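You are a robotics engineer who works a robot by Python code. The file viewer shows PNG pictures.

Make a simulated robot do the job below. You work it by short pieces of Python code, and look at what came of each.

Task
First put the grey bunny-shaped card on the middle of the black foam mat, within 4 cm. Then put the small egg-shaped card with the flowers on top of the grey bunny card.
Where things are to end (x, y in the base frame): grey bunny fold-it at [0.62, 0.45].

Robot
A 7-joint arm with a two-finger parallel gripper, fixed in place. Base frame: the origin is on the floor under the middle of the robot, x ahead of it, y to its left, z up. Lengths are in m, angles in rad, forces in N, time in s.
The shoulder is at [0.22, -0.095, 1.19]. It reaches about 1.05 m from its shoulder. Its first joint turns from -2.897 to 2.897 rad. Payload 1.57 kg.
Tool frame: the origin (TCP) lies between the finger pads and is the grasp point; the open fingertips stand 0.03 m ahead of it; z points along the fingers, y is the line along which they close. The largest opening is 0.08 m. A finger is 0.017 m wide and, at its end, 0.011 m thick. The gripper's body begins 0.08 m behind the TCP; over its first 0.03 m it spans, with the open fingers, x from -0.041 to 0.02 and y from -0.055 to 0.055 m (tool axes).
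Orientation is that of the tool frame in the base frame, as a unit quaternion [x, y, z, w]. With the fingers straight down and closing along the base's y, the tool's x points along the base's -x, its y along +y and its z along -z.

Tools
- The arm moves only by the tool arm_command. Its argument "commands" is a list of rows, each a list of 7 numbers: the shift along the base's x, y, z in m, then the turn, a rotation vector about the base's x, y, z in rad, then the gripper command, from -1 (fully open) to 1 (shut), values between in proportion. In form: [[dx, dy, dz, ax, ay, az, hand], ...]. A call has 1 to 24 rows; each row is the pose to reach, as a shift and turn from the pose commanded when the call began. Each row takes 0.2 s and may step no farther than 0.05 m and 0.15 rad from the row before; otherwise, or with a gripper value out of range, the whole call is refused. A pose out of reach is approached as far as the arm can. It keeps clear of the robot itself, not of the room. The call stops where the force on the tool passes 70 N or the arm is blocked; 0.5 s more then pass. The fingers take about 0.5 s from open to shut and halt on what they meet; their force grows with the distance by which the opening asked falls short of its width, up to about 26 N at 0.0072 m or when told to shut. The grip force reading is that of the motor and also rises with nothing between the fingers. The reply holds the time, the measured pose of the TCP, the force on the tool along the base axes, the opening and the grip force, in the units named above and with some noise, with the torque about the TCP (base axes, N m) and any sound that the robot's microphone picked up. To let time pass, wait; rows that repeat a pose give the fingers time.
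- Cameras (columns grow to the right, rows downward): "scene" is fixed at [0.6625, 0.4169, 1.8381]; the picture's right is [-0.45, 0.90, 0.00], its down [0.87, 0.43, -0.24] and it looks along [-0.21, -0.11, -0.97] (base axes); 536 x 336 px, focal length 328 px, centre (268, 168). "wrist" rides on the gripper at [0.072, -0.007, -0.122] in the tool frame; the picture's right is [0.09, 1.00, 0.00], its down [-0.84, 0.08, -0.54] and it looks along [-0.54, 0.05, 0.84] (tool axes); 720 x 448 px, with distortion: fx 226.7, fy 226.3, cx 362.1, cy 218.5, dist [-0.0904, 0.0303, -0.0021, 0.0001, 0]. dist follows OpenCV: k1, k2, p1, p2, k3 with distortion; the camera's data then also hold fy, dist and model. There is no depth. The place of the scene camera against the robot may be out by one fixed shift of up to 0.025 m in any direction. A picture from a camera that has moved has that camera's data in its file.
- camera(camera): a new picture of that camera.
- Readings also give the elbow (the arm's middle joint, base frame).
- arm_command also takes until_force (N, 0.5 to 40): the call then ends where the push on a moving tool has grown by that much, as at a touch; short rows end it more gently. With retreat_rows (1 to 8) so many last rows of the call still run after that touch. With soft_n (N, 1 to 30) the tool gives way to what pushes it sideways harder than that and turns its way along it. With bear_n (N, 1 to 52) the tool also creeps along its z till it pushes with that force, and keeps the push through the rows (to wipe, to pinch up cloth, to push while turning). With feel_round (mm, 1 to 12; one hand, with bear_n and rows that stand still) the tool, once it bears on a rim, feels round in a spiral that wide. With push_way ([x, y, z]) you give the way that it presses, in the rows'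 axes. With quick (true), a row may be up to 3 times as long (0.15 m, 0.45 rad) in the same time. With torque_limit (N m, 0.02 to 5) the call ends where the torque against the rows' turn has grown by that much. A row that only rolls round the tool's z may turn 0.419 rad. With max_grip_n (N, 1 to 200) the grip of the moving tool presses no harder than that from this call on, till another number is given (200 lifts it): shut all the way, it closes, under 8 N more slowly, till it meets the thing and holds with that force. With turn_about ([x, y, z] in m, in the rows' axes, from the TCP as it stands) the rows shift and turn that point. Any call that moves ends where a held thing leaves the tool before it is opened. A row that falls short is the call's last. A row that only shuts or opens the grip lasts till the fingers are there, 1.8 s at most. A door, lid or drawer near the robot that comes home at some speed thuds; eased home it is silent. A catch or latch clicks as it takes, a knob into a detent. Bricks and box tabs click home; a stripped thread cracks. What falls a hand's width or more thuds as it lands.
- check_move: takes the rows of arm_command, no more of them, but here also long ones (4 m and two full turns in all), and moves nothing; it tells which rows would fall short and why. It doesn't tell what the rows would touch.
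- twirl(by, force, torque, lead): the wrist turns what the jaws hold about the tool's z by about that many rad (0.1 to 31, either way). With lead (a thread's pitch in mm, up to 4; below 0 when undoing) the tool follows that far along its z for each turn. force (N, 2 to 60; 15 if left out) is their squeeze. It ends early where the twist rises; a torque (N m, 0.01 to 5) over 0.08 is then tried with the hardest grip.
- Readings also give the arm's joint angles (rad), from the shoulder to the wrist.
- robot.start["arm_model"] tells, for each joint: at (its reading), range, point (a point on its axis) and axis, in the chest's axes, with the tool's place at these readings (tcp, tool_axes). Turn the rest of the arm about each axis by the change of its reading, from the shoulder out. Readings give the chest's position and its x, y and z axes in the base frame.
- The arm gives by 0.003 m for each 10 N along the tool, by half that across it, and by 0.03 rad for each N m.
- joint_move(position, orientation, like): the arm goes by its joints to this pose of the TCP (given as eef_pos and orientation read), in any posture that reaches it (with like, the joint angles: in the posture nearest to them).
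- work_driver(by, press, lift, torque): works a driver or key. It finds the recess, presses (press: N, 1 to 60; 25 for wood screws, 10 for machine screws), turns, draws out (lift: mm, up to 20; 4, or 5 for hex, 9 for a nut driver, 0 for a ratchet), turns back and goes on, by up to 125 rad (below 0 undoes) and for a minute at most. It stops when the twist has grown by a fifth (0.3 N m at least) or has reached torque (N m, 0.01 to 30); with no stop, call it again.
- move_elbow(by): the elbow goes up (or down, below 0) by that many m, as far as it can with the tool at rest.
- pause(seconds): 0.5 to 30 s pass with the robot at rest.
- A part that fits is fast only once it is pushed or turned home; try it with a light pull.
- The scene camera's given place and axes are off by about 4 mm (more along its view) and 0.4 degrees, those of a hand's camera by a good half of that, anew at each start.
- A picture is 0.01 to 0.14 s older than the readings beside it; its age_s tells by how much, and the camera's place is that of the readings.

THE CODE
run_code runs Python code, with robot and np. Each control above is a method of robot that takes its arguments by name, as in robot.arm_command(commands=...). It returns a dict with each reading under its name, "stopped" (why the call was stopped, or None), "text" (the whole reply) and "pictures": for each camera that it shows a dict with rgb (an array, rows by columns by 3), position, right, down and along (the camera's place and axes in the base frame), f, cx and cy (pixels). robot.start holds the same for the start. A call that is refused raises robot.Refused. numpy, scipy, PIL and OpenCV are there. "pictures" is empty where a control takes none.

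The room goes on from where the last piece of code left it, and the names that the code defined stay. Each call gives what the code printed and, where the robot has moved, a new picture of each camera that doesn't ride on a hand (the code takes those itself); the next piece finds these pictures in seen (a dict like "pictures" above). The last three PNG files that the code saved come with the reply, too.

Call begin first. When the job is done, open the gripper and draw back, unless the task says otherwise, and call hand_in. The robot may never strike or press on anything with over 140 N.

Request:
begin()

```text
The code runs in /workdir/runs/start0.
t: 0.0
eef_pos: [0.3047, 0.3458, 1.1596]
orientation: [0.0, 1.0, 0.0, 0.0]
contact_force: [0.7, 0.8, -0.3]
torque: [0.02, 0.0, 0.01]
gripper_width: 0.0801
grasp_force: 0.0
joint angles: [-1.395, 0.209, -0.014, 2.075, -0.264, 1.002, 1.11]
elbow: [0.2412, 0.0333, 1.6069]
chest position: [0.2206, 0.0007, 1.1903]
chest axes: [[1.0, 0.0, -0.0007], [0.0, 1.0, -0.0002], [0.0007, 0.0002, 1.0]]
at 0 s; pictures: scene
```

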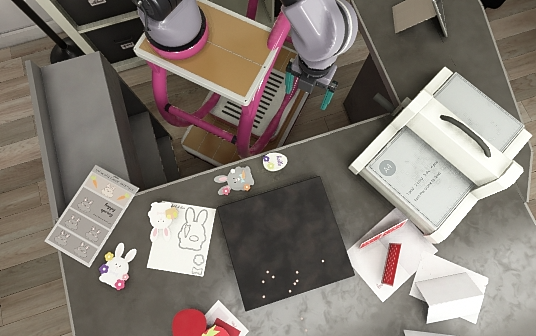

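```python
from PIL import Image
import json
print({k:v for k,v in robot.start.items() if k not in('pictures','text')})
s=robot.camera(camera='scene')['pictures']['scene']
print({k:v for k,v in s.items() if k!='rgb'})
Image.fromarray(s['rgb']).resize((1608,1008),Image.BICUBIC).save('scene.png')
w=robot.camera(camera='wrist')['pictures']['wrist']
print({k:v for k,v in w.items() if k!='rgb'})
Image.fromarray(w['rgb']).resize((1440,896),Image.BICUBIC).save('wrist.png')
```

```text
{'stopped': None, 't': 0.0, 'eef_pos': [0.3047, 0.3458, 1.1596], 'orientation': [0.0, 1.0, 0.0, 0.0], 'contact_force': [0.7, 0.8, -0.3], 'torque': [0.02, 0.0, 0.01], 'gripper_width': 0.0801, 'grasp_force': 0.0, 'joint angles': [-1.395, 0.209, -0.014, 2.075, -0.264, 1.002, 1.11], 'elbow': [0.2412, 0.0333, 1.6069], 'chest position': [0.2206, 0.0007, 1.1903], 'chest axes': [[1.0, 0.0, -0.0007], [0.0, 1.0, -0.0002], [0.0007, 0.0002, 1.0]], 'arm_model': {'at': [-1.39417, 0.20909, -0.01449, 2.07502, -0.26302, 1.0013, 1.1102], 'range': [[-2.86234, 2.86234], [-1.46608, 2.05949], [-2.56563, 2.56563], [0.03491, 2.56563], [-2.86234, 2.86234], [-2.86234, 2.86234], [-3.00197, 3.00197]], 'point': [[-0.0007, -0.0953, -0.1494], [-0.0008, -0.0953, 0.0006], [0.0039, -0.0687, 0.1281], [0.0223, 0.0323, 0.4174], [0.0452, 0.1499, 0.3674], [0.0834, 0.3445, 0.196], [0.0835, 0.3445, 0.126]], 'axis': [[0.0007, 0.0002, -1.0], [-0.9844, 0.1758, -0.0006], [0.0358, 0.204, 0.9783], [-0.9818, 0.1897, -0.0036], [0.1458, 0.7423, -0.654], [-0.7754, 0.3852, -0.5004], [0.0006, 0.0005, -1.0]], 'slides': [False, False, False, False, False, False, False], 'tcp': [0.0836, 0.3446, -0.029], 'tool_axes': [[-1.0, 0.0, -0.0006], [0.0, 1.0, 0.0005], [0.0006, 0.0005, -1.0]]}}
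{'position': array([0.6625, 0.4169, 1.8381]), 'right': array([-0.4451,  0.8955,  0.    ]), 'down': array([ 0.8694,  0.4322, -0.2397]), 'along': array([-0.2146, -0.1067, -0.9709]), 'f': 328.2, 'cx': 268.0, 'cy': 168.0, 'age_s': 0.062}
{'position': array([0.233 , 0.3384, 1.2826]), 'right': array([-9.290e-02,  9.956e-01, -1.000e-04]), 'down': array([0.8373, 0.0782, 0.5411]), 'along': array([ 0.5388,  0.0502, -0.841 ]), 'f': 226.7, 'cx': 362.1, 'cy': 218.5, 'fy': 226.3, 'dist': array([-0.0904,  0.0303, -0.0021,  0.0001,  0.    ]), 'model': 'radial', 'age_s': 0.019}
at 0 s; pictures: scene.png, wrist.png
```

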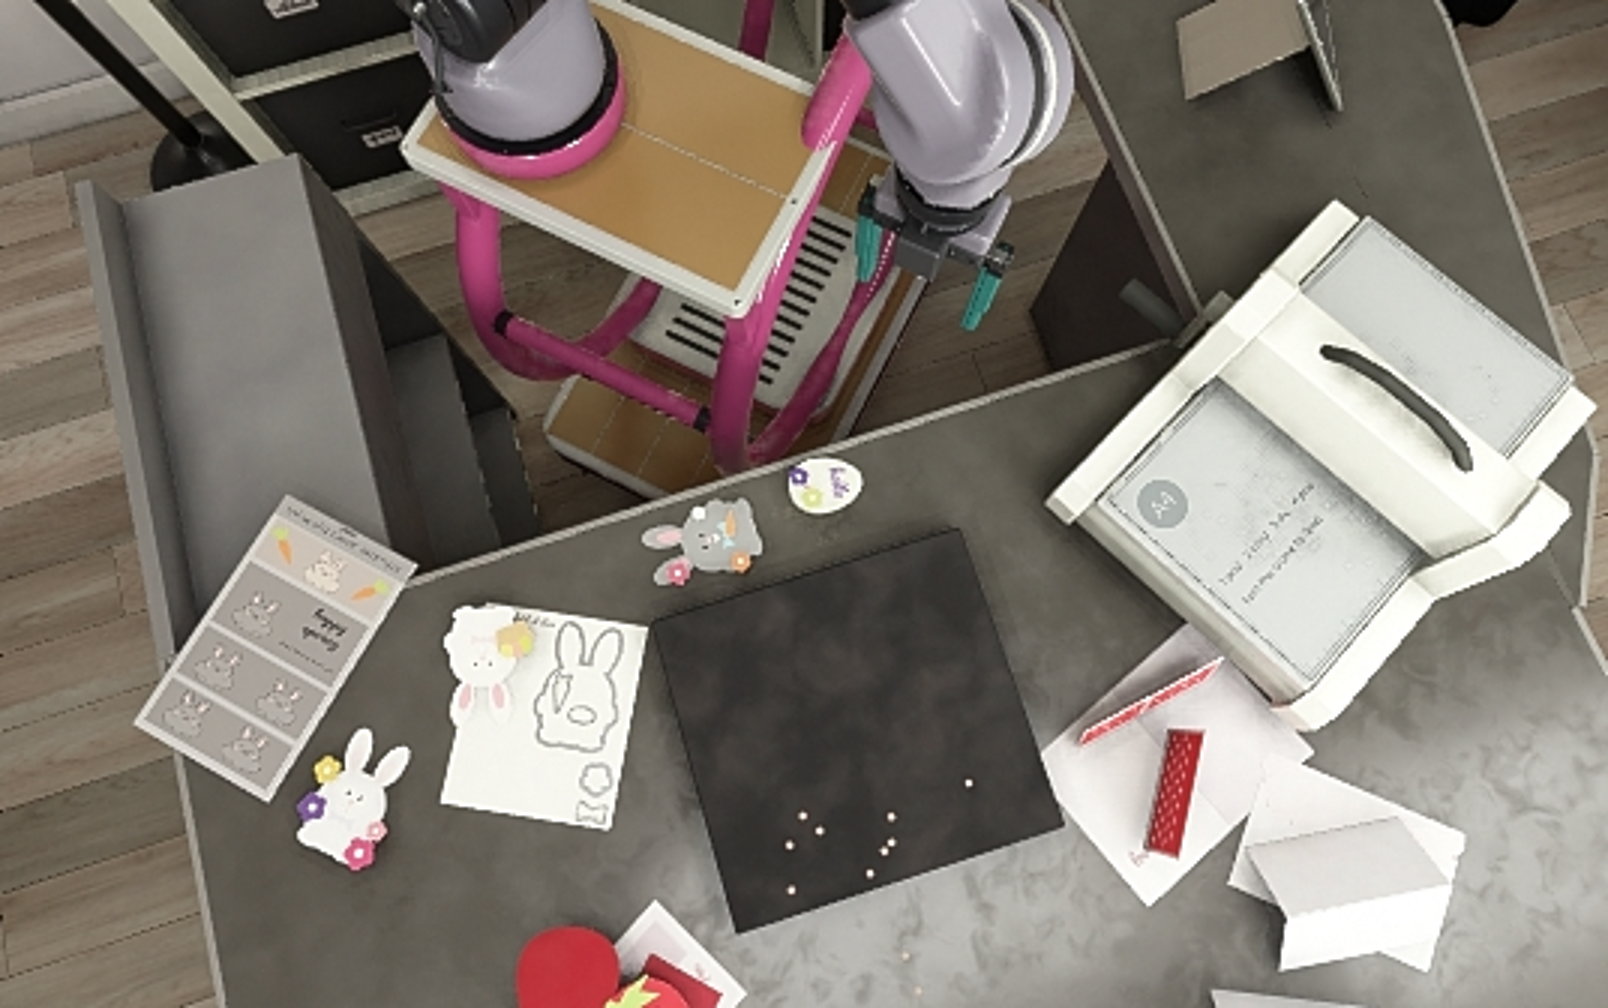

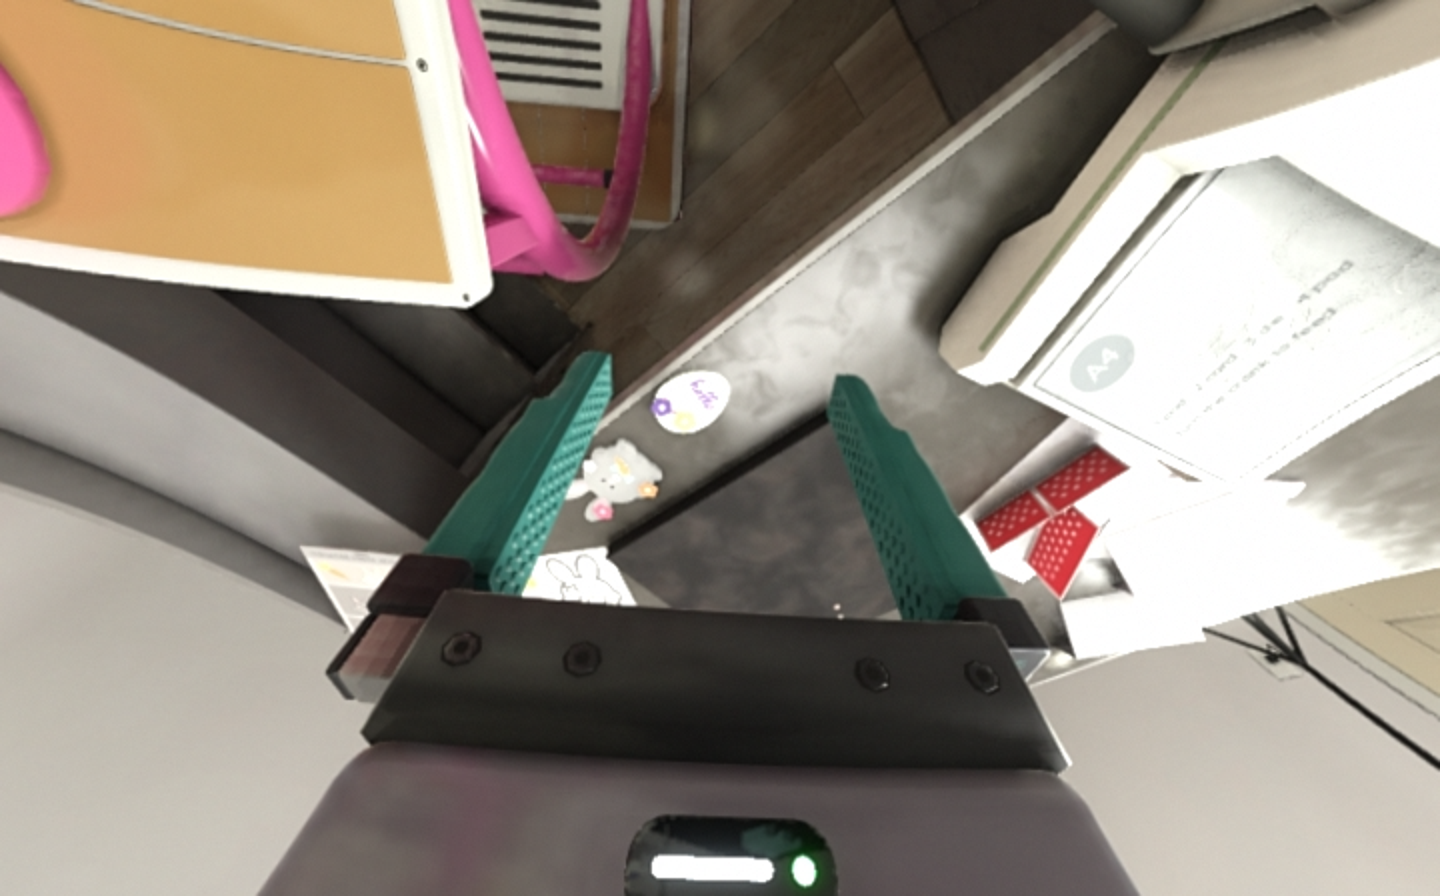

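```python
import cv2
from scipy.spatial.transform import Rotation as R
np.set_printoptions(precision=4,suppress=True)
def ray(c,u,v):
    if 'dist' in c:
        K=np.array([[c['f'],0,c['cx']],[0,c['fy'],c['cy']],[0,0,1.]])
        p=cv2.undistortPointsIter(np.array([[[u,v]]],float),K,np.array(c['dist'],float),None,None,(3,100,1e-9))[0,0]
    else: p=[(u-c['cx'])/c['f'],(v-c['cy'])/c['f']]
    d=p[0]*c['right']+p[1]*c['down']+c['along']
    return np.array(c['position']),d/np.linalg.norm(d)
def onz(c,u,v,z):
    o,d=ray(c,u,v); return o+d*(z-o[2])/d[2]
def tri(obs):
    A=np.zeros((3,3));b=np.zeros(3);rs=[ray(*o) for o in obs]
    for o,d in rs:
        M=np.eye(3)-np.outer(d,d);A+=M;b+=M@o
    p=np.linalg.solve(A,b)
    return p,[round(float(np.linalg.norm(np.cross(p-o,d))),4) for o,d in rs]
def proj(c,P):
    P=np.atleast_2d(P)-c['position']
    q=np.stack([P@c['right'],P@c['down'],P@c['along']],1)
    K=np.array([[c['f'],0,c['cx']],[0,c.get('fy',c['f']),c['cy']],[0,0,1.]])
    return cv2.projectPoints(q,np.zeros(3),np.zeros(3),K,np.array(c.get('dist',np.zeros(5)),float))[0][:,0]
s0,w0=s,w
for n,a,b in [('egg purple',(799,477),(662,408)),('bun orange',(741,562),(648,490)),('bun pink',(678,573),(600,511)),('A4',(1161,503),(1102,363)),('matcorner',(652,622),(612,553))]:
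    print(n,tri([(s0,a[0]/3-.33,a[1]/3-.33),(w0,b[0]/2-.25,b[1]/2-.25)]))
Image.fromarray(s['rgb'][130:220,195:315]).resize((1440,1080),Image.BICUBIC).save('scene.png')
```

```text
egg purple (array([0.4377, 0.2994, 0.9219]), [0.0008, 0.0008])
bun orange (array([0.5364, 0.287 , 0.9207]), [0.0003, 0.0003])
bun pink (array([0.572 , 0.2366, 0.9193]), [0.0013, 0.0013])
A4 (array([0.3313, 0.6083, 0.9993]), [0.0062, 0.0062])
matcorner (array([0.6245, 0.2441, 0.9307]), [0.0037, 0.0037])
at 0 s; pictures: scene.png
```

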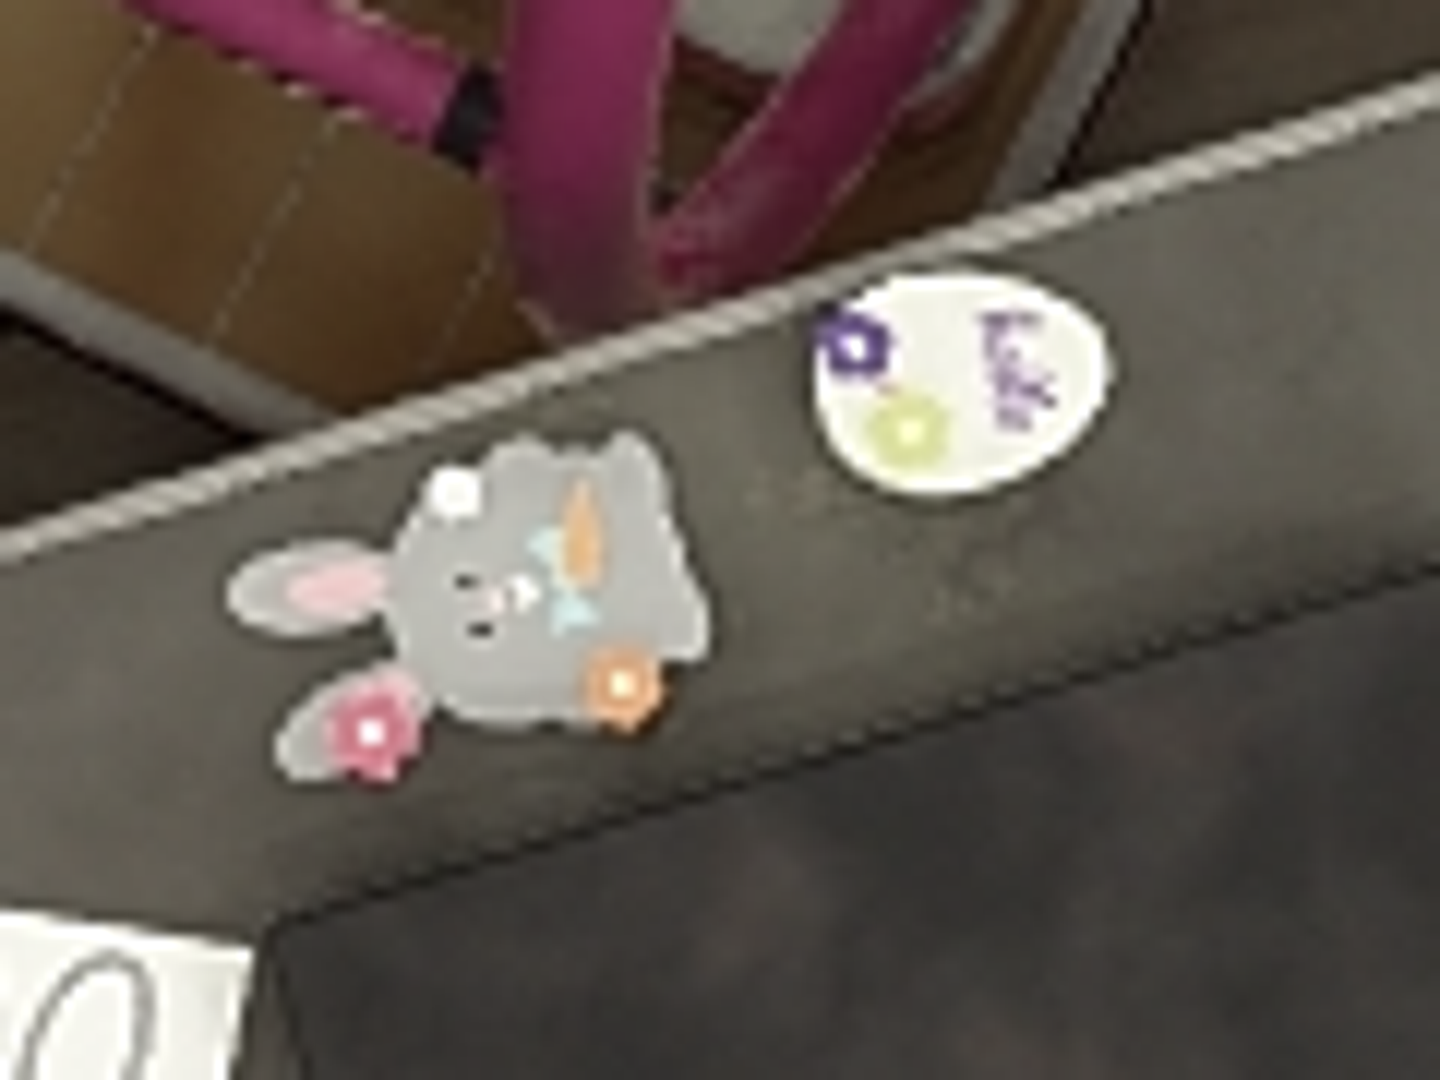

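```python
st={'p':np.array(robot.start['eef_pos']),'R':R.from_quat(robot.start['orientation']),'g':-1.0}
last=robot.start
def show(r):
    print('t',r.get('t'),'pos',r.get('eef_pos'),'q',r.get('orientation'),'F',r.get('contact_force'),'T',r.get('torque'),'w',r.get('gripper_width'),'gf',r.get('grasp_force'),'stopped',r.get('stopped'))
def rows_to(p,Rt,g,step,astep):
    dp=np.array(p)-st['p']; rv=(Rt*st['R'].inv()).as_rotvec()
    n=int(max(1,np.ceil(np.linalg.norm(dp)/step),np.ceil(np.linalg.norm(rv)/astep)))
    return dp,rv,n
def go(p=None,Rt=None,g=None,step=0.03,astep=0.1,hold=0,quiet=False,**kw):
    global last
    p=st['p'] if p is None else np.array(p,float); Rt=st['R'] if Rt is None else Rt; g=st['g'] if g is None else g
    while True:
        dp,rv,n=rows_to(p,Rt,g,step,astep)
        m=min(n,24-hold)
        rows=[list(dp*i/n)+list(rv*i/n)+[g] for i in range(1,m+1)]
        if m==n: rows+= [rows[-1]]*hold
        r=robot.arm_command(commands=[[float(x) for x in q] for q in rows],**kw); last=r
        st['g']=g
        if r['stopped']:
            st['p']=np.array(r['eef_pos']); st['R']=R.from_quat(r['orientation']); break
        st['p']=st['p']+dp*m/n; st['R']=R.from_rotvec(rv*m/n)*st['R']
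        if m==n: break
    if not quiet: show(r)
    return r
DOWN=R.from_quat([0,1,0,0])
def ori(yaw,tilt=0):
    # yaw about base z (deg); tilt about the closing axis
    return R.from_euler('z',yaw,degrees=True)*R.from_euler('y',tilt,degrees=True)*DOWN
def wp(name='wrist.png',sc=2):
    w=robot.camera(camera='wrist')['pictures']['wrist']
    if name: Image.fromarray(w['rgb']).resize((720*sc,448*sc),Image.BICUBIC).save(name)
    return w
def ortho(c,x0,x1,y0,y1,z,res=0.00025,name=None,grid=0.02):
    # picture: right=+y, down=+x
    xs=np.arange(x0,x1,res);ys=np.arange(y0,y1,res)
    X,Y=np.meshgrid(xs,ys,indexing='ij')
    P=np.stack([X.ravel(),Y.ravel(),np.full(X.size,z)],1)-c['position']
    a=P@c['right'];b=P@c['down'];d=P@c['along']
    a=a/d;b=b/d
    if 'dist' in c:
        k1,k2,p1,p2,k3=c['dist'];r2=a*a+b*b;f=1+k1*r2+k2*r2*r2
        a,b=a*f+2*p1*a*b+p2*(r2+2*a*a),b*f+p1*(r2+2*b*b)+2*p2*a*b
    u=(a*c['f']+c['cx']);v=(b*c.get('fy',c['f'])+c['cy']);u[d<=0]=-10
    im=cv2.remap(c['rgb'],u.reshape(X.shape).astype('f4'),v.reshape(X.shape).astype('f4'),cv2.INTER_CUBIC)
    if grid:
        ov=im.copy()
        for x in np.arange(np.ceil(x0/grid-1e-6)*grid,x1,grid):
            i=int(round((x-x0)/res));cv2.line(ov,(0,i),(im.shape[1],i),(0,255,255),1);cv2.putText(im,'%.2f'%x,(2,i-2),0,0.45,(255,60,60),1)
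        for y in np.arange(np.ceil(y0/grid-1e-6)*grid,y1,grid):
            j=int(round((y-y0)/res));cv2.line(ov,(j,0),(j,im.shape[0]),(0,255,255),1);cv2.putText(im,'%.2f'%y,(j+2,12),0,0.45,(255,60,60),1)
        im=(im*0.75+ov*0.25).astype('u1')
    if name: Image.fromarray(im).save(name)
    return im
ortho(s0,0.2,0.95,0.0,0.9,0.92,0.0008,'o_scene.png',0.05)
go([0.44,0.33,1.16])
go([0.47,0.30,1.03],hold=2)
w1=wp()
ortho(w1,0.38,0.66,0.14,0.44,0.92,name='o.png');
```

```text
t 2.1 pos [0.4368, 0.3286, 1.1632] q [0.0, 1.0, 0.0, -0.001] F [0.5, 0.1, -0.5] T [-0.05, -0.01, -0.02] w 0.0801 gf 0.0 stopped None
t 3.6 pos [0.4703, 0.298, 1.0306] q [0.0, 1.0, 0.0, -0.001] F [0.2, -0.1, 0.5] T [0.02, -0.03, -0.04] w 0.0801 gf 0.1 stopped None
at 4 s; pictures: scene, o_scene.png, wrist.png, o.png
```

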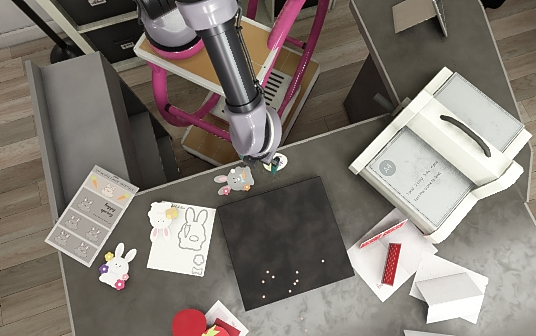

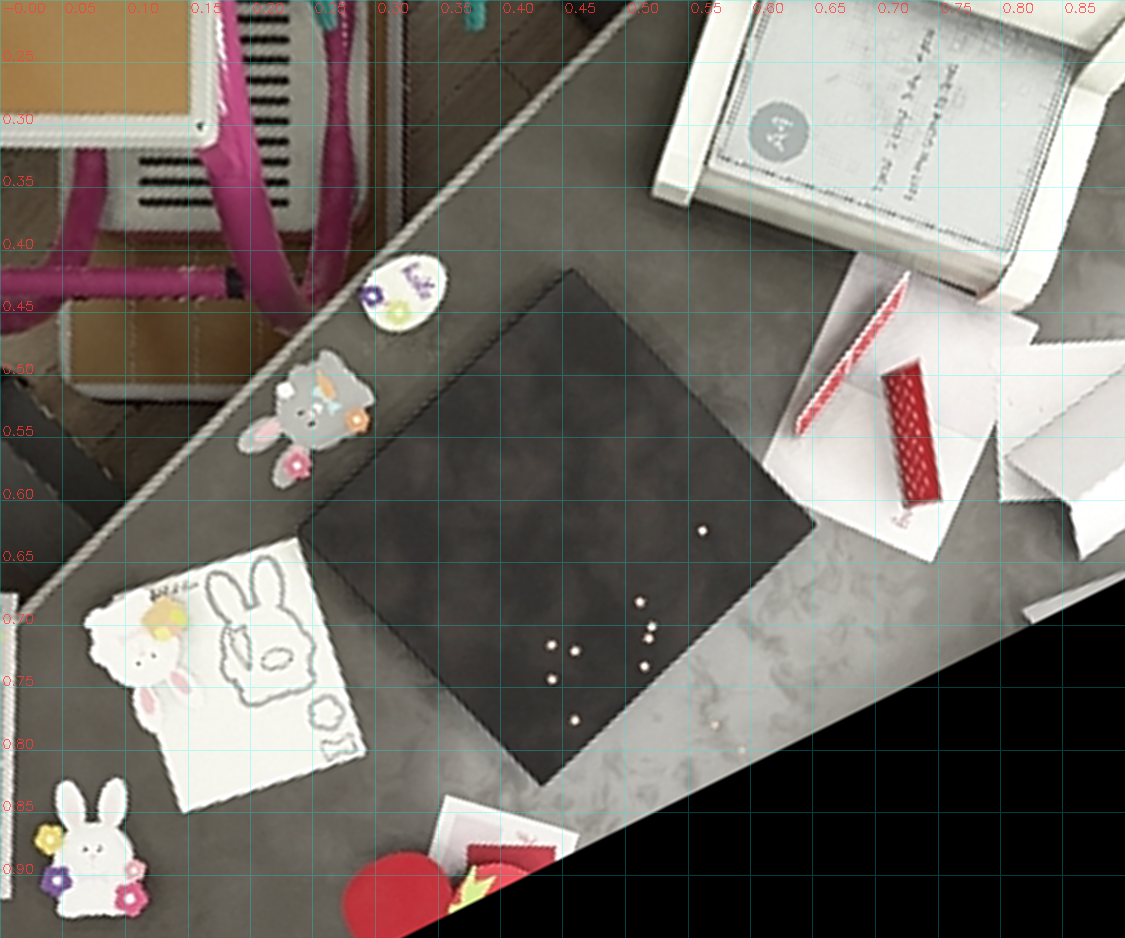

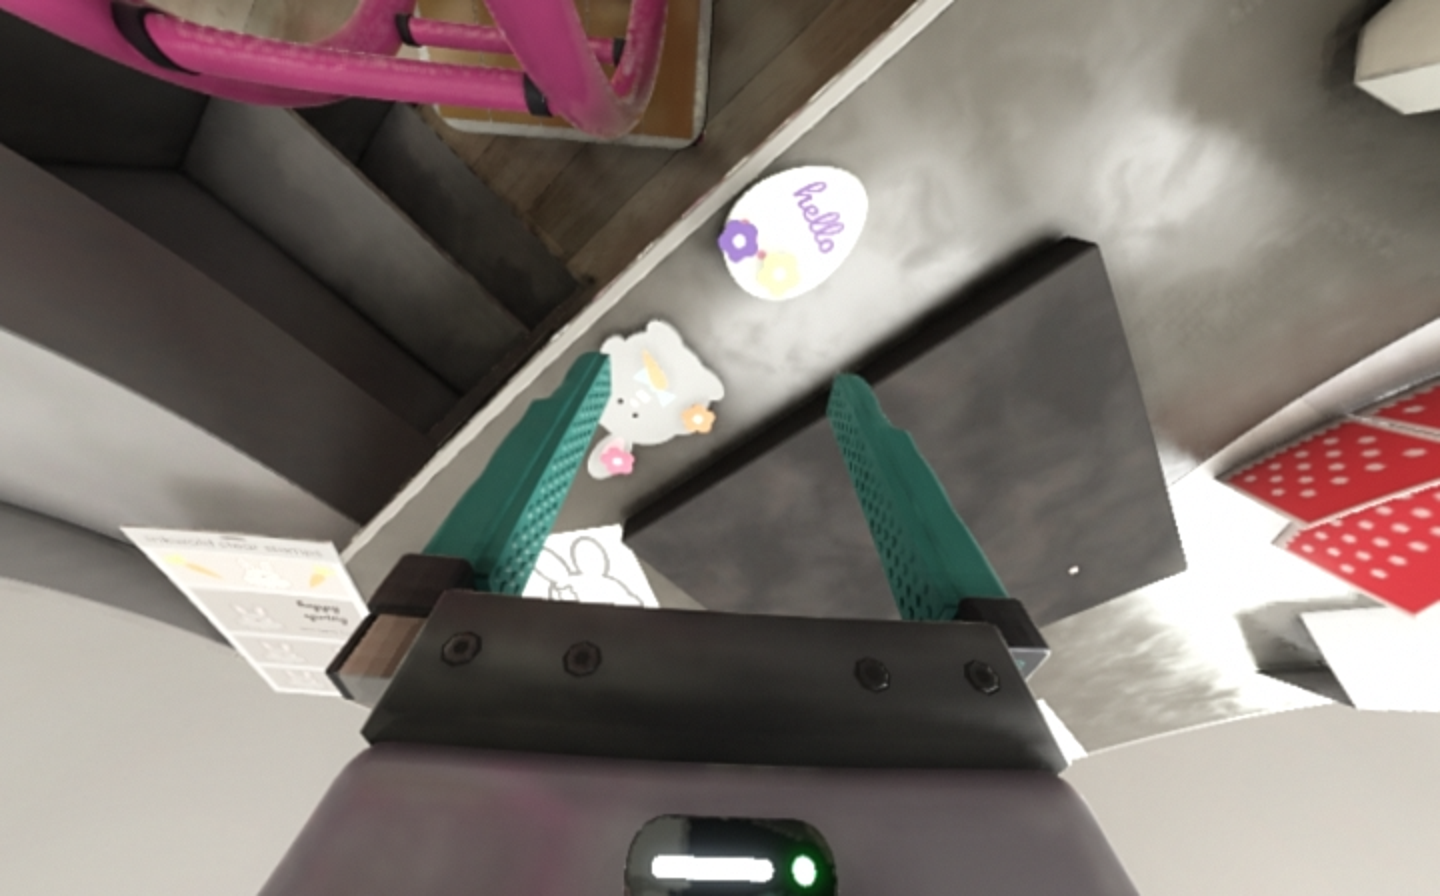

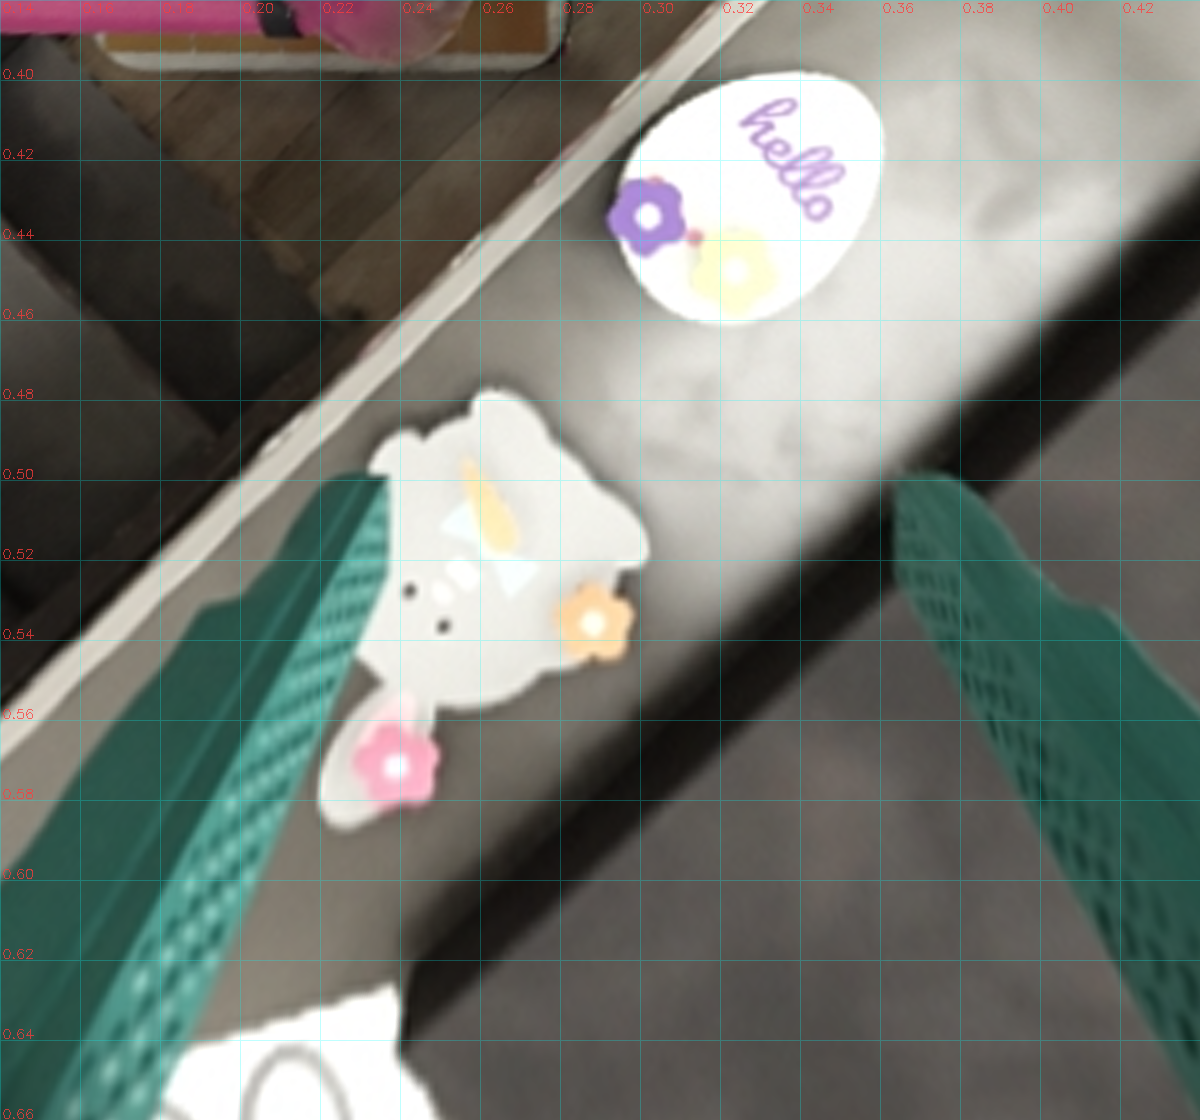

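```python
go([0.54,0.245,1.0],ori(-45),hold=2)
w2=wp('wrist.png')
ortho(w2,0.44,0.62,0.16,0.34,0.92,res=0.00018,name='o.png',grid=0.01);
go([0.47,0.30,0.99],ori(-45),hold=2)
w3=wp('wrist2.png')
```

```text
t 5.7 pos [0.5399, 0.2437, 0.9998] q [0.384, 0.923, -0.001, -0.003] F [-0.4, 0.3, 0.4] T [0.02, 0.02, -0.01] w 0.0801 gf 0.0 stopped None
t 6.8 pos [0.4659, 0.2987, 0.9949] q [0.384, 0.923, 0.0, -0.001] F [-0.2, 0.5, 0.3] T [0.0, -0.01, -0.01] w 0.0801 gf 0.1 stopped None
at 7 s; pictures: scene, wrist.png, o.png, wrist2.png
```

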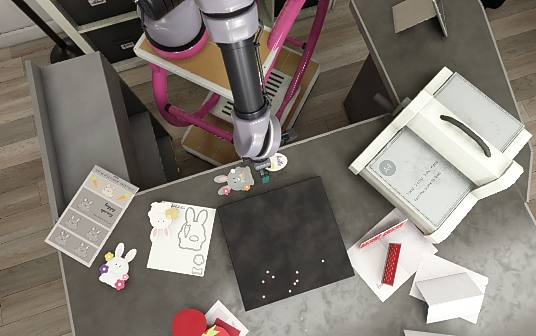

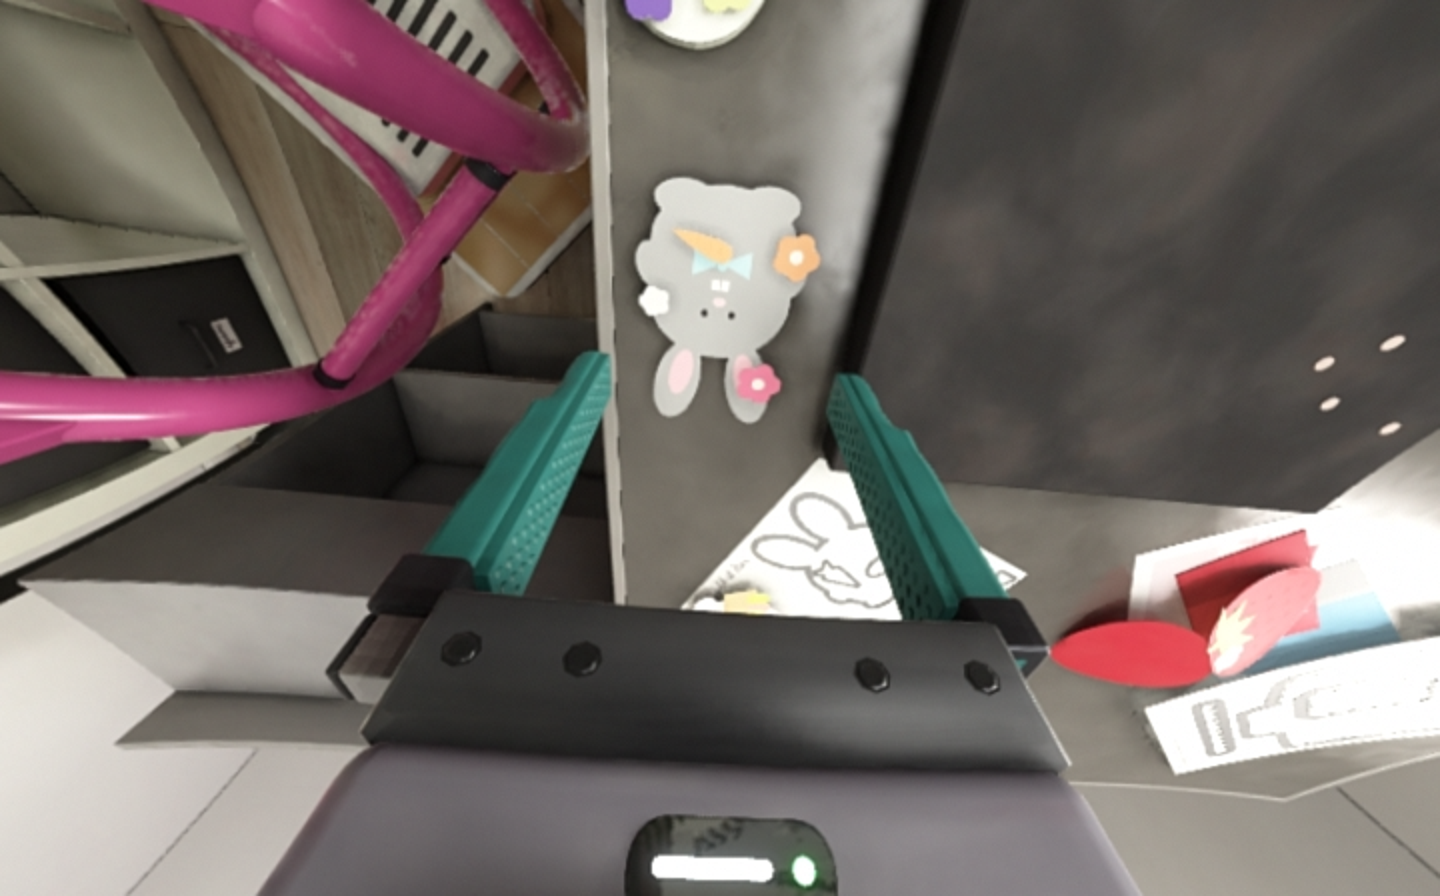

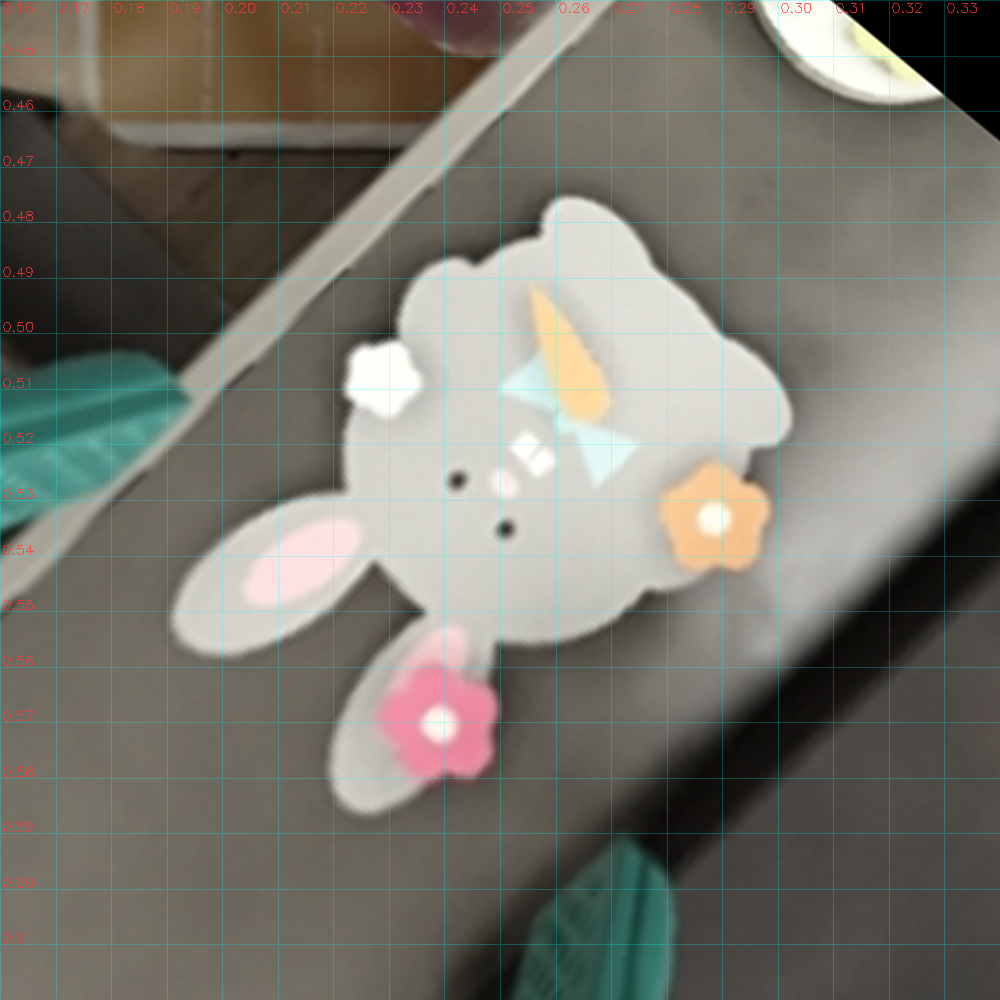

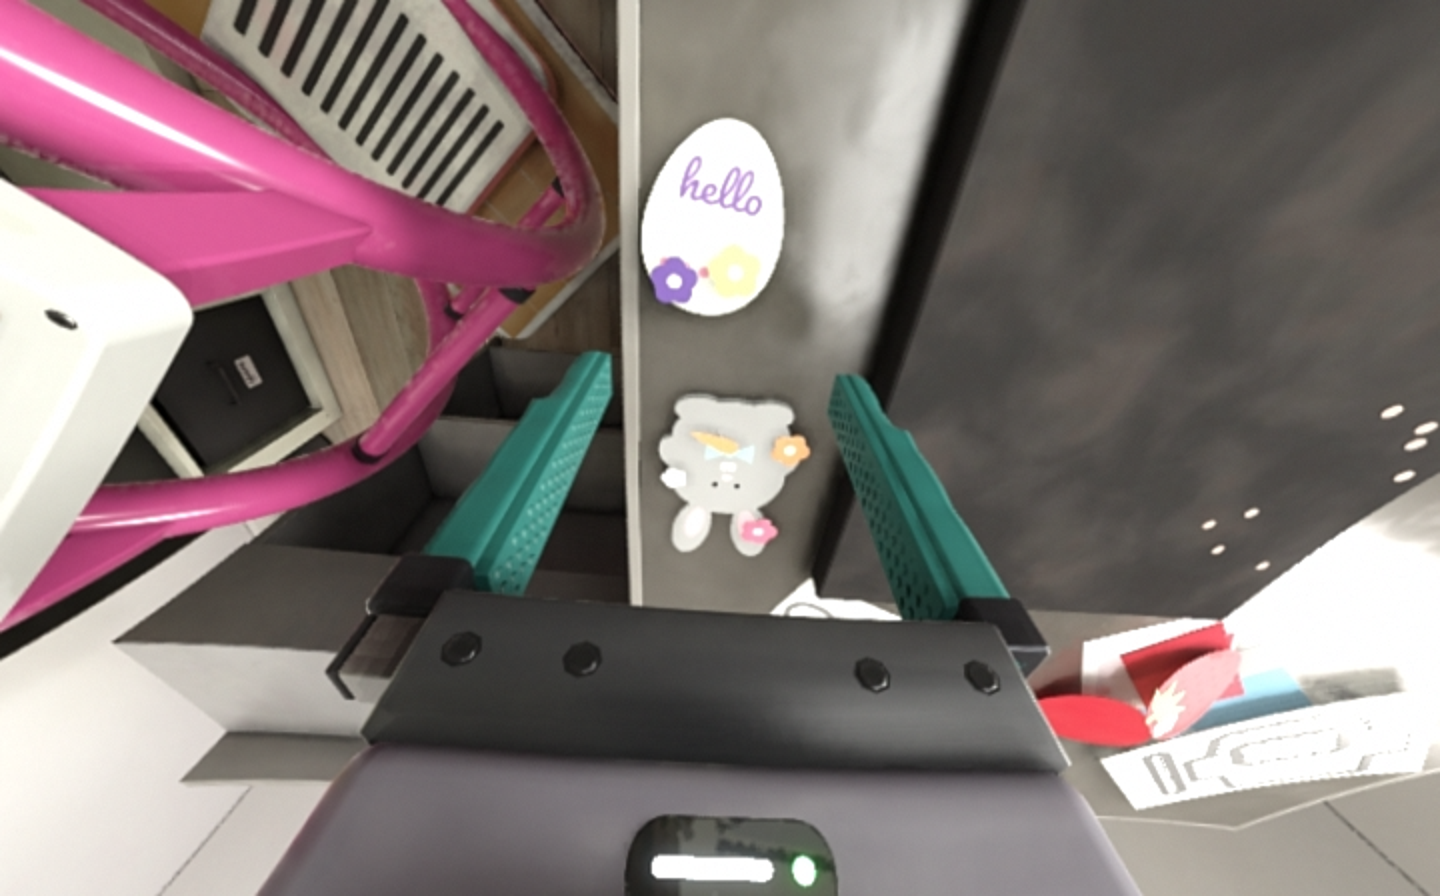

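```python
def crop(c,u0,v0,u1,v1,sc,name):
    Image.fromarray(c['rgb'][v0:v1,u0:u1]).resize(((u1-u0)*sc,(v1-v0)*sc),Image.LANCZOS).save(name)
def blob(c,u,v,r=3,dark=False):
    g=c['rgb'].astype(float)[...,2]
    for _ in range(3):
        ui,vi=int(round(u)),int(round(v))
        p=g[vi-r:vi+r+1,ui-r:ui+r+1]; p=-p if dark else p
        p=np.clip(p-(p.min()+p.max())/2,0,None)
        yy,xx=np.mgrid[-r:r+1,-r:r+1]
        u=ui+(p*xx).sum()/p.sum();v=vi+(p*yy).sum()/p.sum()
    return u,v
def T(items,dark=False,r=3):
    return tri([(c,*blob(c,u/2,v/2,r,dark)) for c,u,v in items])
print('eyeL',T([(w1,620,401),(w2,704,313),(w3,714,484)],True,2))
print('eyeR',T([(w1,635,415),(w2,731,316),(w3,737,486)],True,2))
print('orange',T([(w0,648,490),(w1,698,419),(w2,796,257),(w3,789,450)]))
print('pink',T([(w0,600,511),(w1,617,461),(w2,758,384),(w3,758,531)]))
print('purple',T([(w0,662,408),(w1,739,241),(w3,674,281)]))
crop(w3,310,180,420,290,9,'c1.png')
crop(w2,300,0,420,110,9,'c2.png')
```

```text
eyeL (array([0.5258, 0.243 , 0.9232]), [0.0001, 0.0001, 0.0001])
eyeR (array([0.5344, 0.2515, 0.9234]), [0.0002, 0.0001, 0.0001])
orange (array([0.5315, 0.2877, 0.9269]), [0.0019, 0.0006, 0.0007, 0.0006])
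pink (array([0.5693, 0.2386, 0.9229]), [0.0024, 0.001, 0.0009, 0.0005])
purple (array([0.4321, 0.3018, 0.9328]), [0.0005, 0.0003, 0.0008])
at 7 s; pictures: c1.png, c2.png
```

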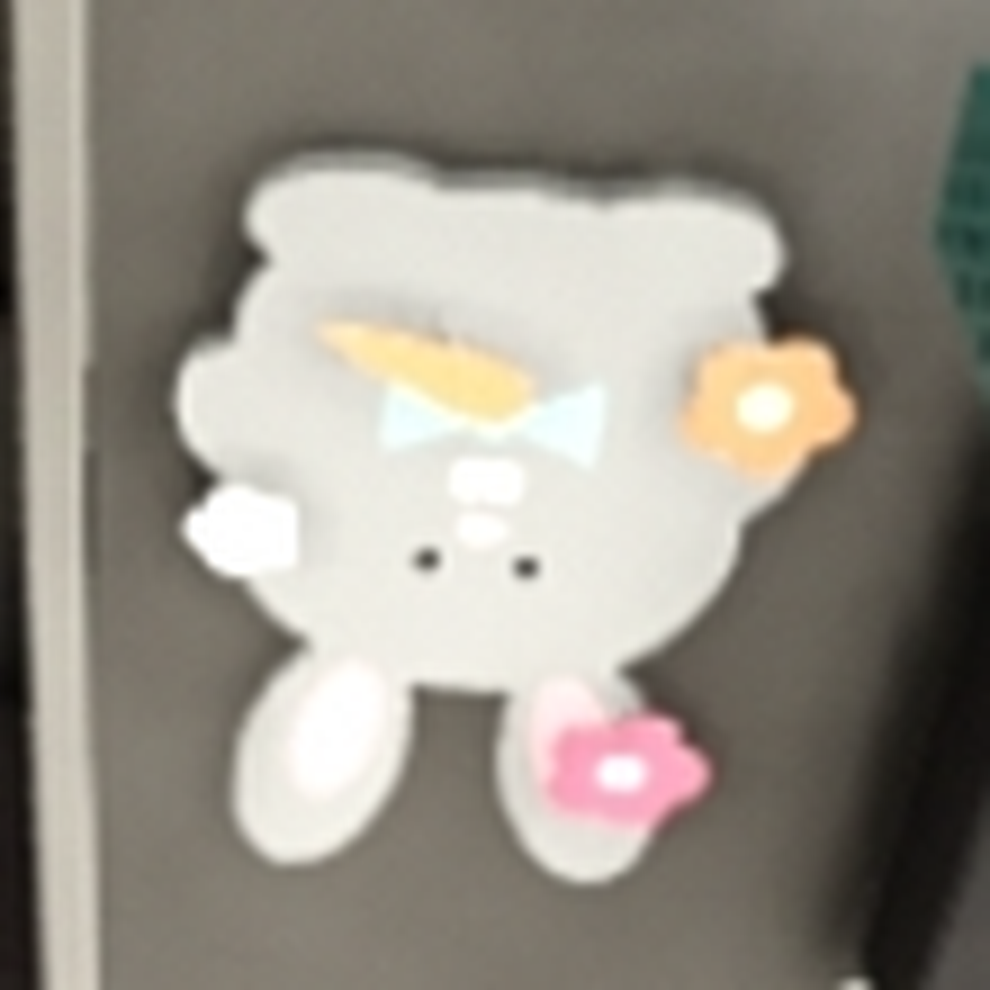

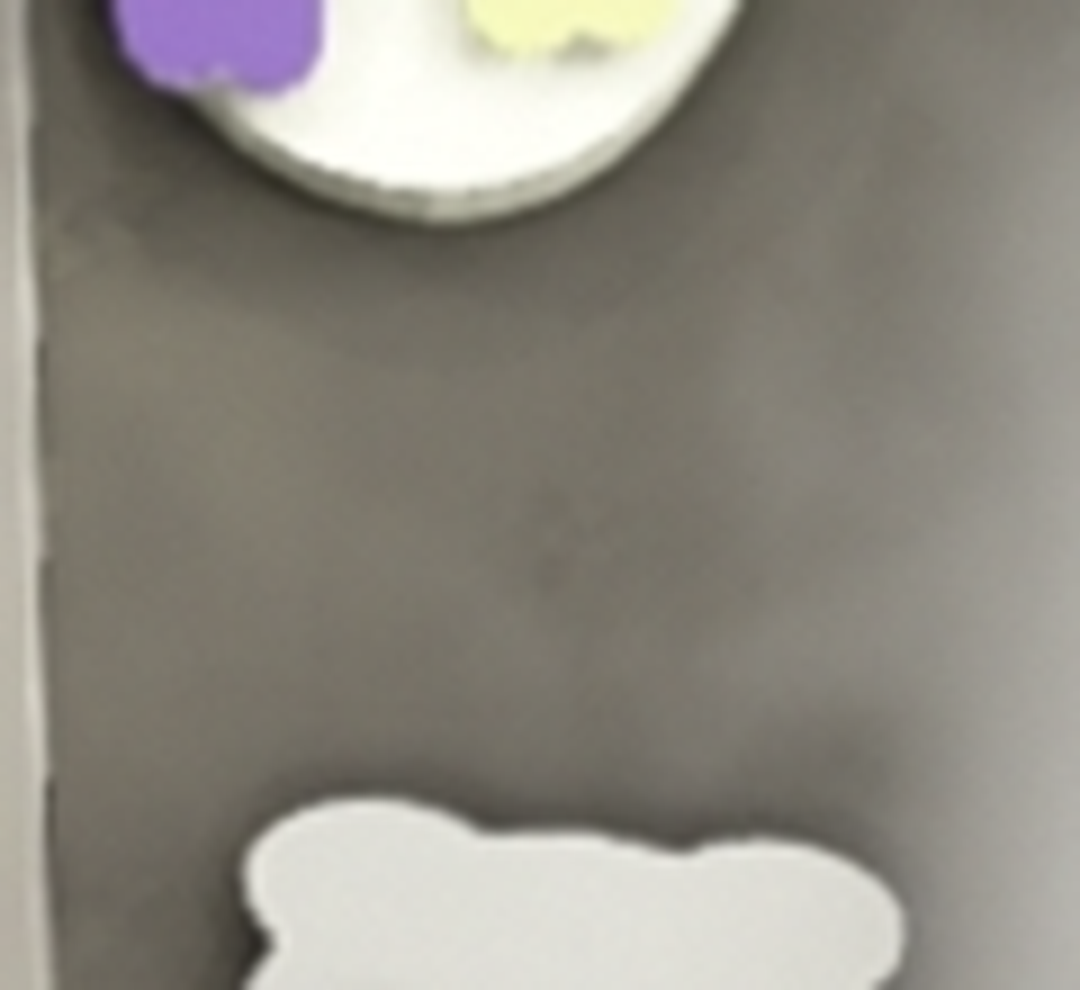

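```python
print(last['joint angles'],last['elbow'])
def chk(p,Rt):
    dp=np.array(p)-st['p']; rv=(Rt*st['R'].inv()).as_rotvec()
    r=robot.check_move(commands=[[float(x) for x in list(dp)+list(rv)+[st['g']]]]); print(r['text'])
chk([0.55,0.28,1.0],ori(-135,-35))
chk([0.55,0.28,1.0],ori(-135,0))
chk([0.49,0.28,0.99],ori(-45,-35))
def orthoR(c,cen,yaw,z,half=(0.07,0.06),res=0.00014,name='o.png',grid=0.01):
    # down = direction yaw (a), right = yaw+90 (b)
    Rz=R.from_euler('z',-yaw,degrees=True)
    c2=dict(c);c2['position']=Rz.apply(c['position']-np.array([cen[0],cen[1],0]))
    for k in('right','down','along'):c2[k]=Rz.apply(c[k])
    return ortho(c2,-half[0],half[0],-half[1],half[1],z,res,name,grid)
orthoR(w2,(0.522,0.254),-45,0.9235,half=(0.07,0.07));
orthoR(w3,(0.43,0.325),-45,0.928,half=(0.05,0.07),name='o2.png');
```

```text
[-1.225, 0.539, -0.258, 2.147, 0.147, 0.565, 1.388] [0.3172, 0.1425, 1.5449]
every row is in reach
every row is in reach
every row is in reach
at 7 s; pictures: scene, o.png, o2.png
```

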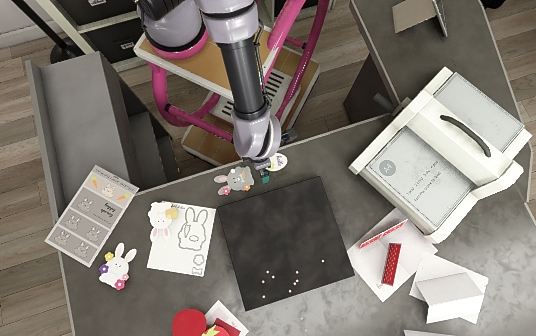

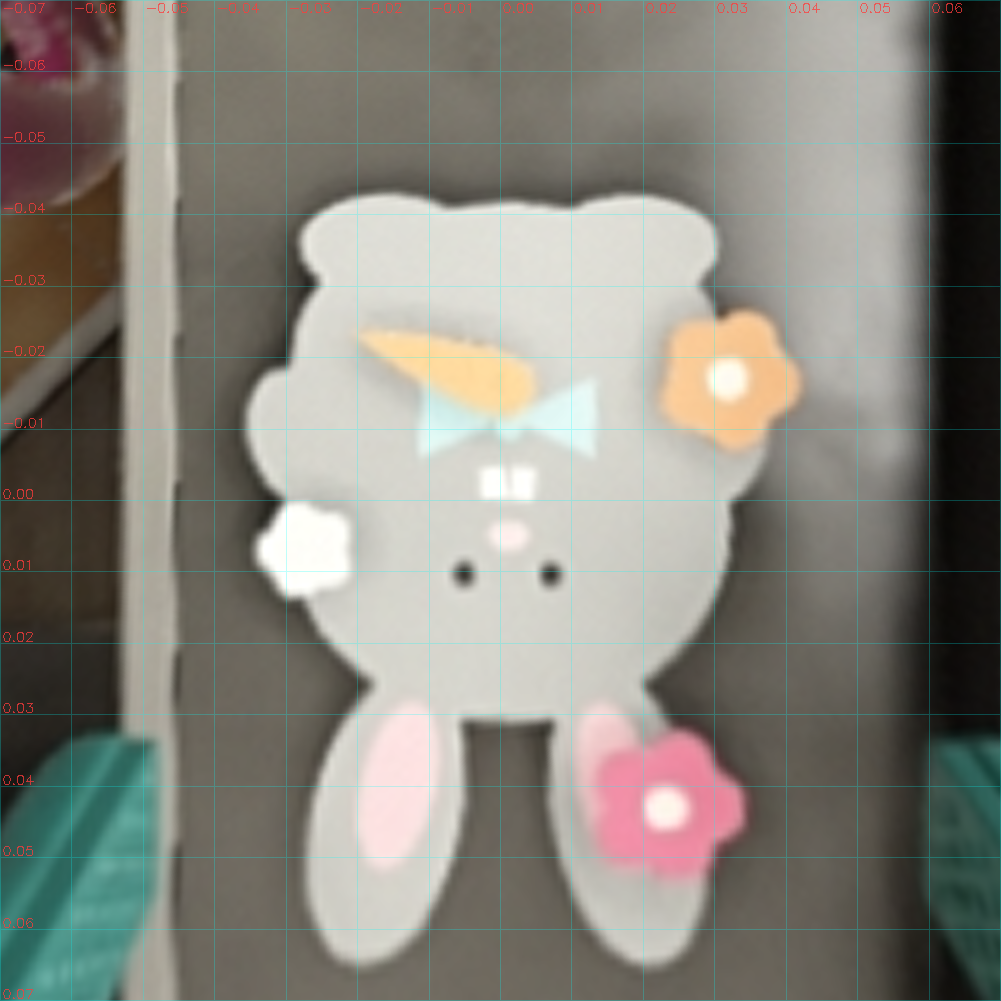

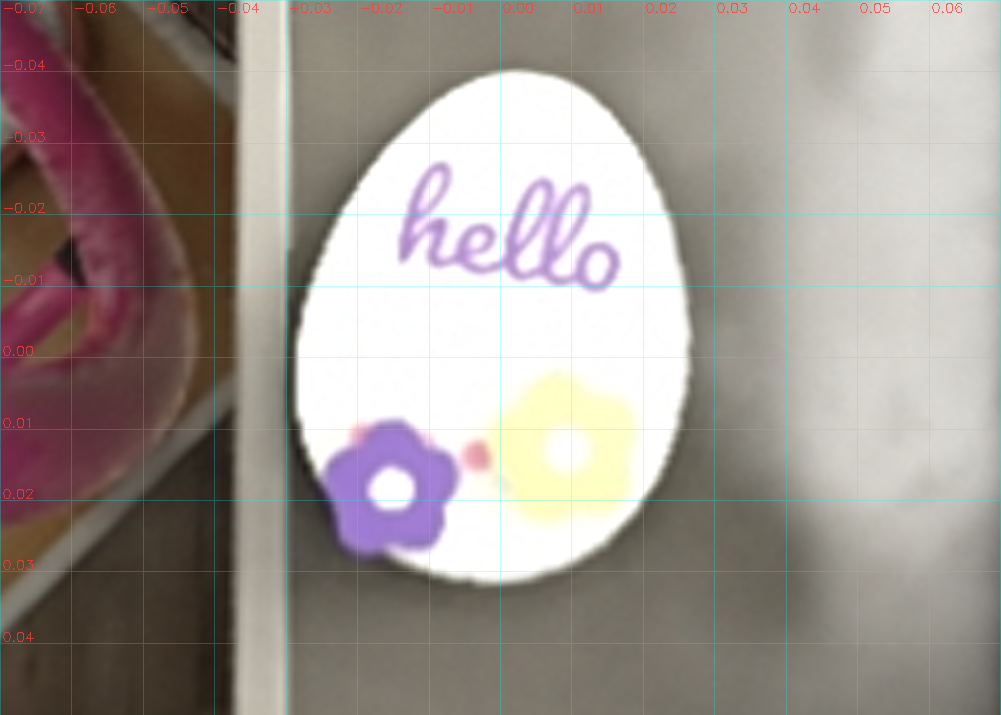

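```python
go([0.52,0.31,1.04],ori(-90,0))
go([0.52,0.31,1.04],ori(-135,-35))
go([0.525,0.285,1.0],ori(-135,-35),hold=3)
print(last['joint angles'])
w4=wp('wrist.png')
uv=proj(w4,[[0.522,0.254,0.922],[0.43,0.325,0.925]]);print(uv,w4['position'])
for i,(u,v) in enumerate(uv.astype(int)):
    crop(w4,max(u-80,0),max(v-50,0),u+80,v+50,8,'c%d.png'%i)
```

```text
t 8.8 pos [0.5189, 0.3083, 1.0407] q [0.708, 0.706, 0.0, -0.001] F [0.9, -0.8, 0.1] T [-0.02, 0.0, -0.01] w 0.0801 gf 0.1 stopped None
t 12.0 pos [0.5208, 0.3086, 1.0418] q [0.882, 0.364, -0.278, 0.114] F [-0.2, -0.1, -0.5] T [0.0, 0.04, 0.0] w 0.0801 gf 0.0 stopped None
t 13.0 pos [0.5234, 0.2848, 1.0006] q [0.882, 0.364, -0.278, 0.114] F [0.6, 0.2, -1.3] T [-0.01, 0.01, -0.03] w 0.0801 gf 0.0 stopped None
[-1.319, 0.922, -0.668, 1.665, -0.026, 1.663, 2.3]
[[386.8517 140.1322]
 [258.5743 143.4193]] [0.6118 0.3801 1.0601]
at 13 s; pictures: scene, wrist.png, c0.png, c1.png
```

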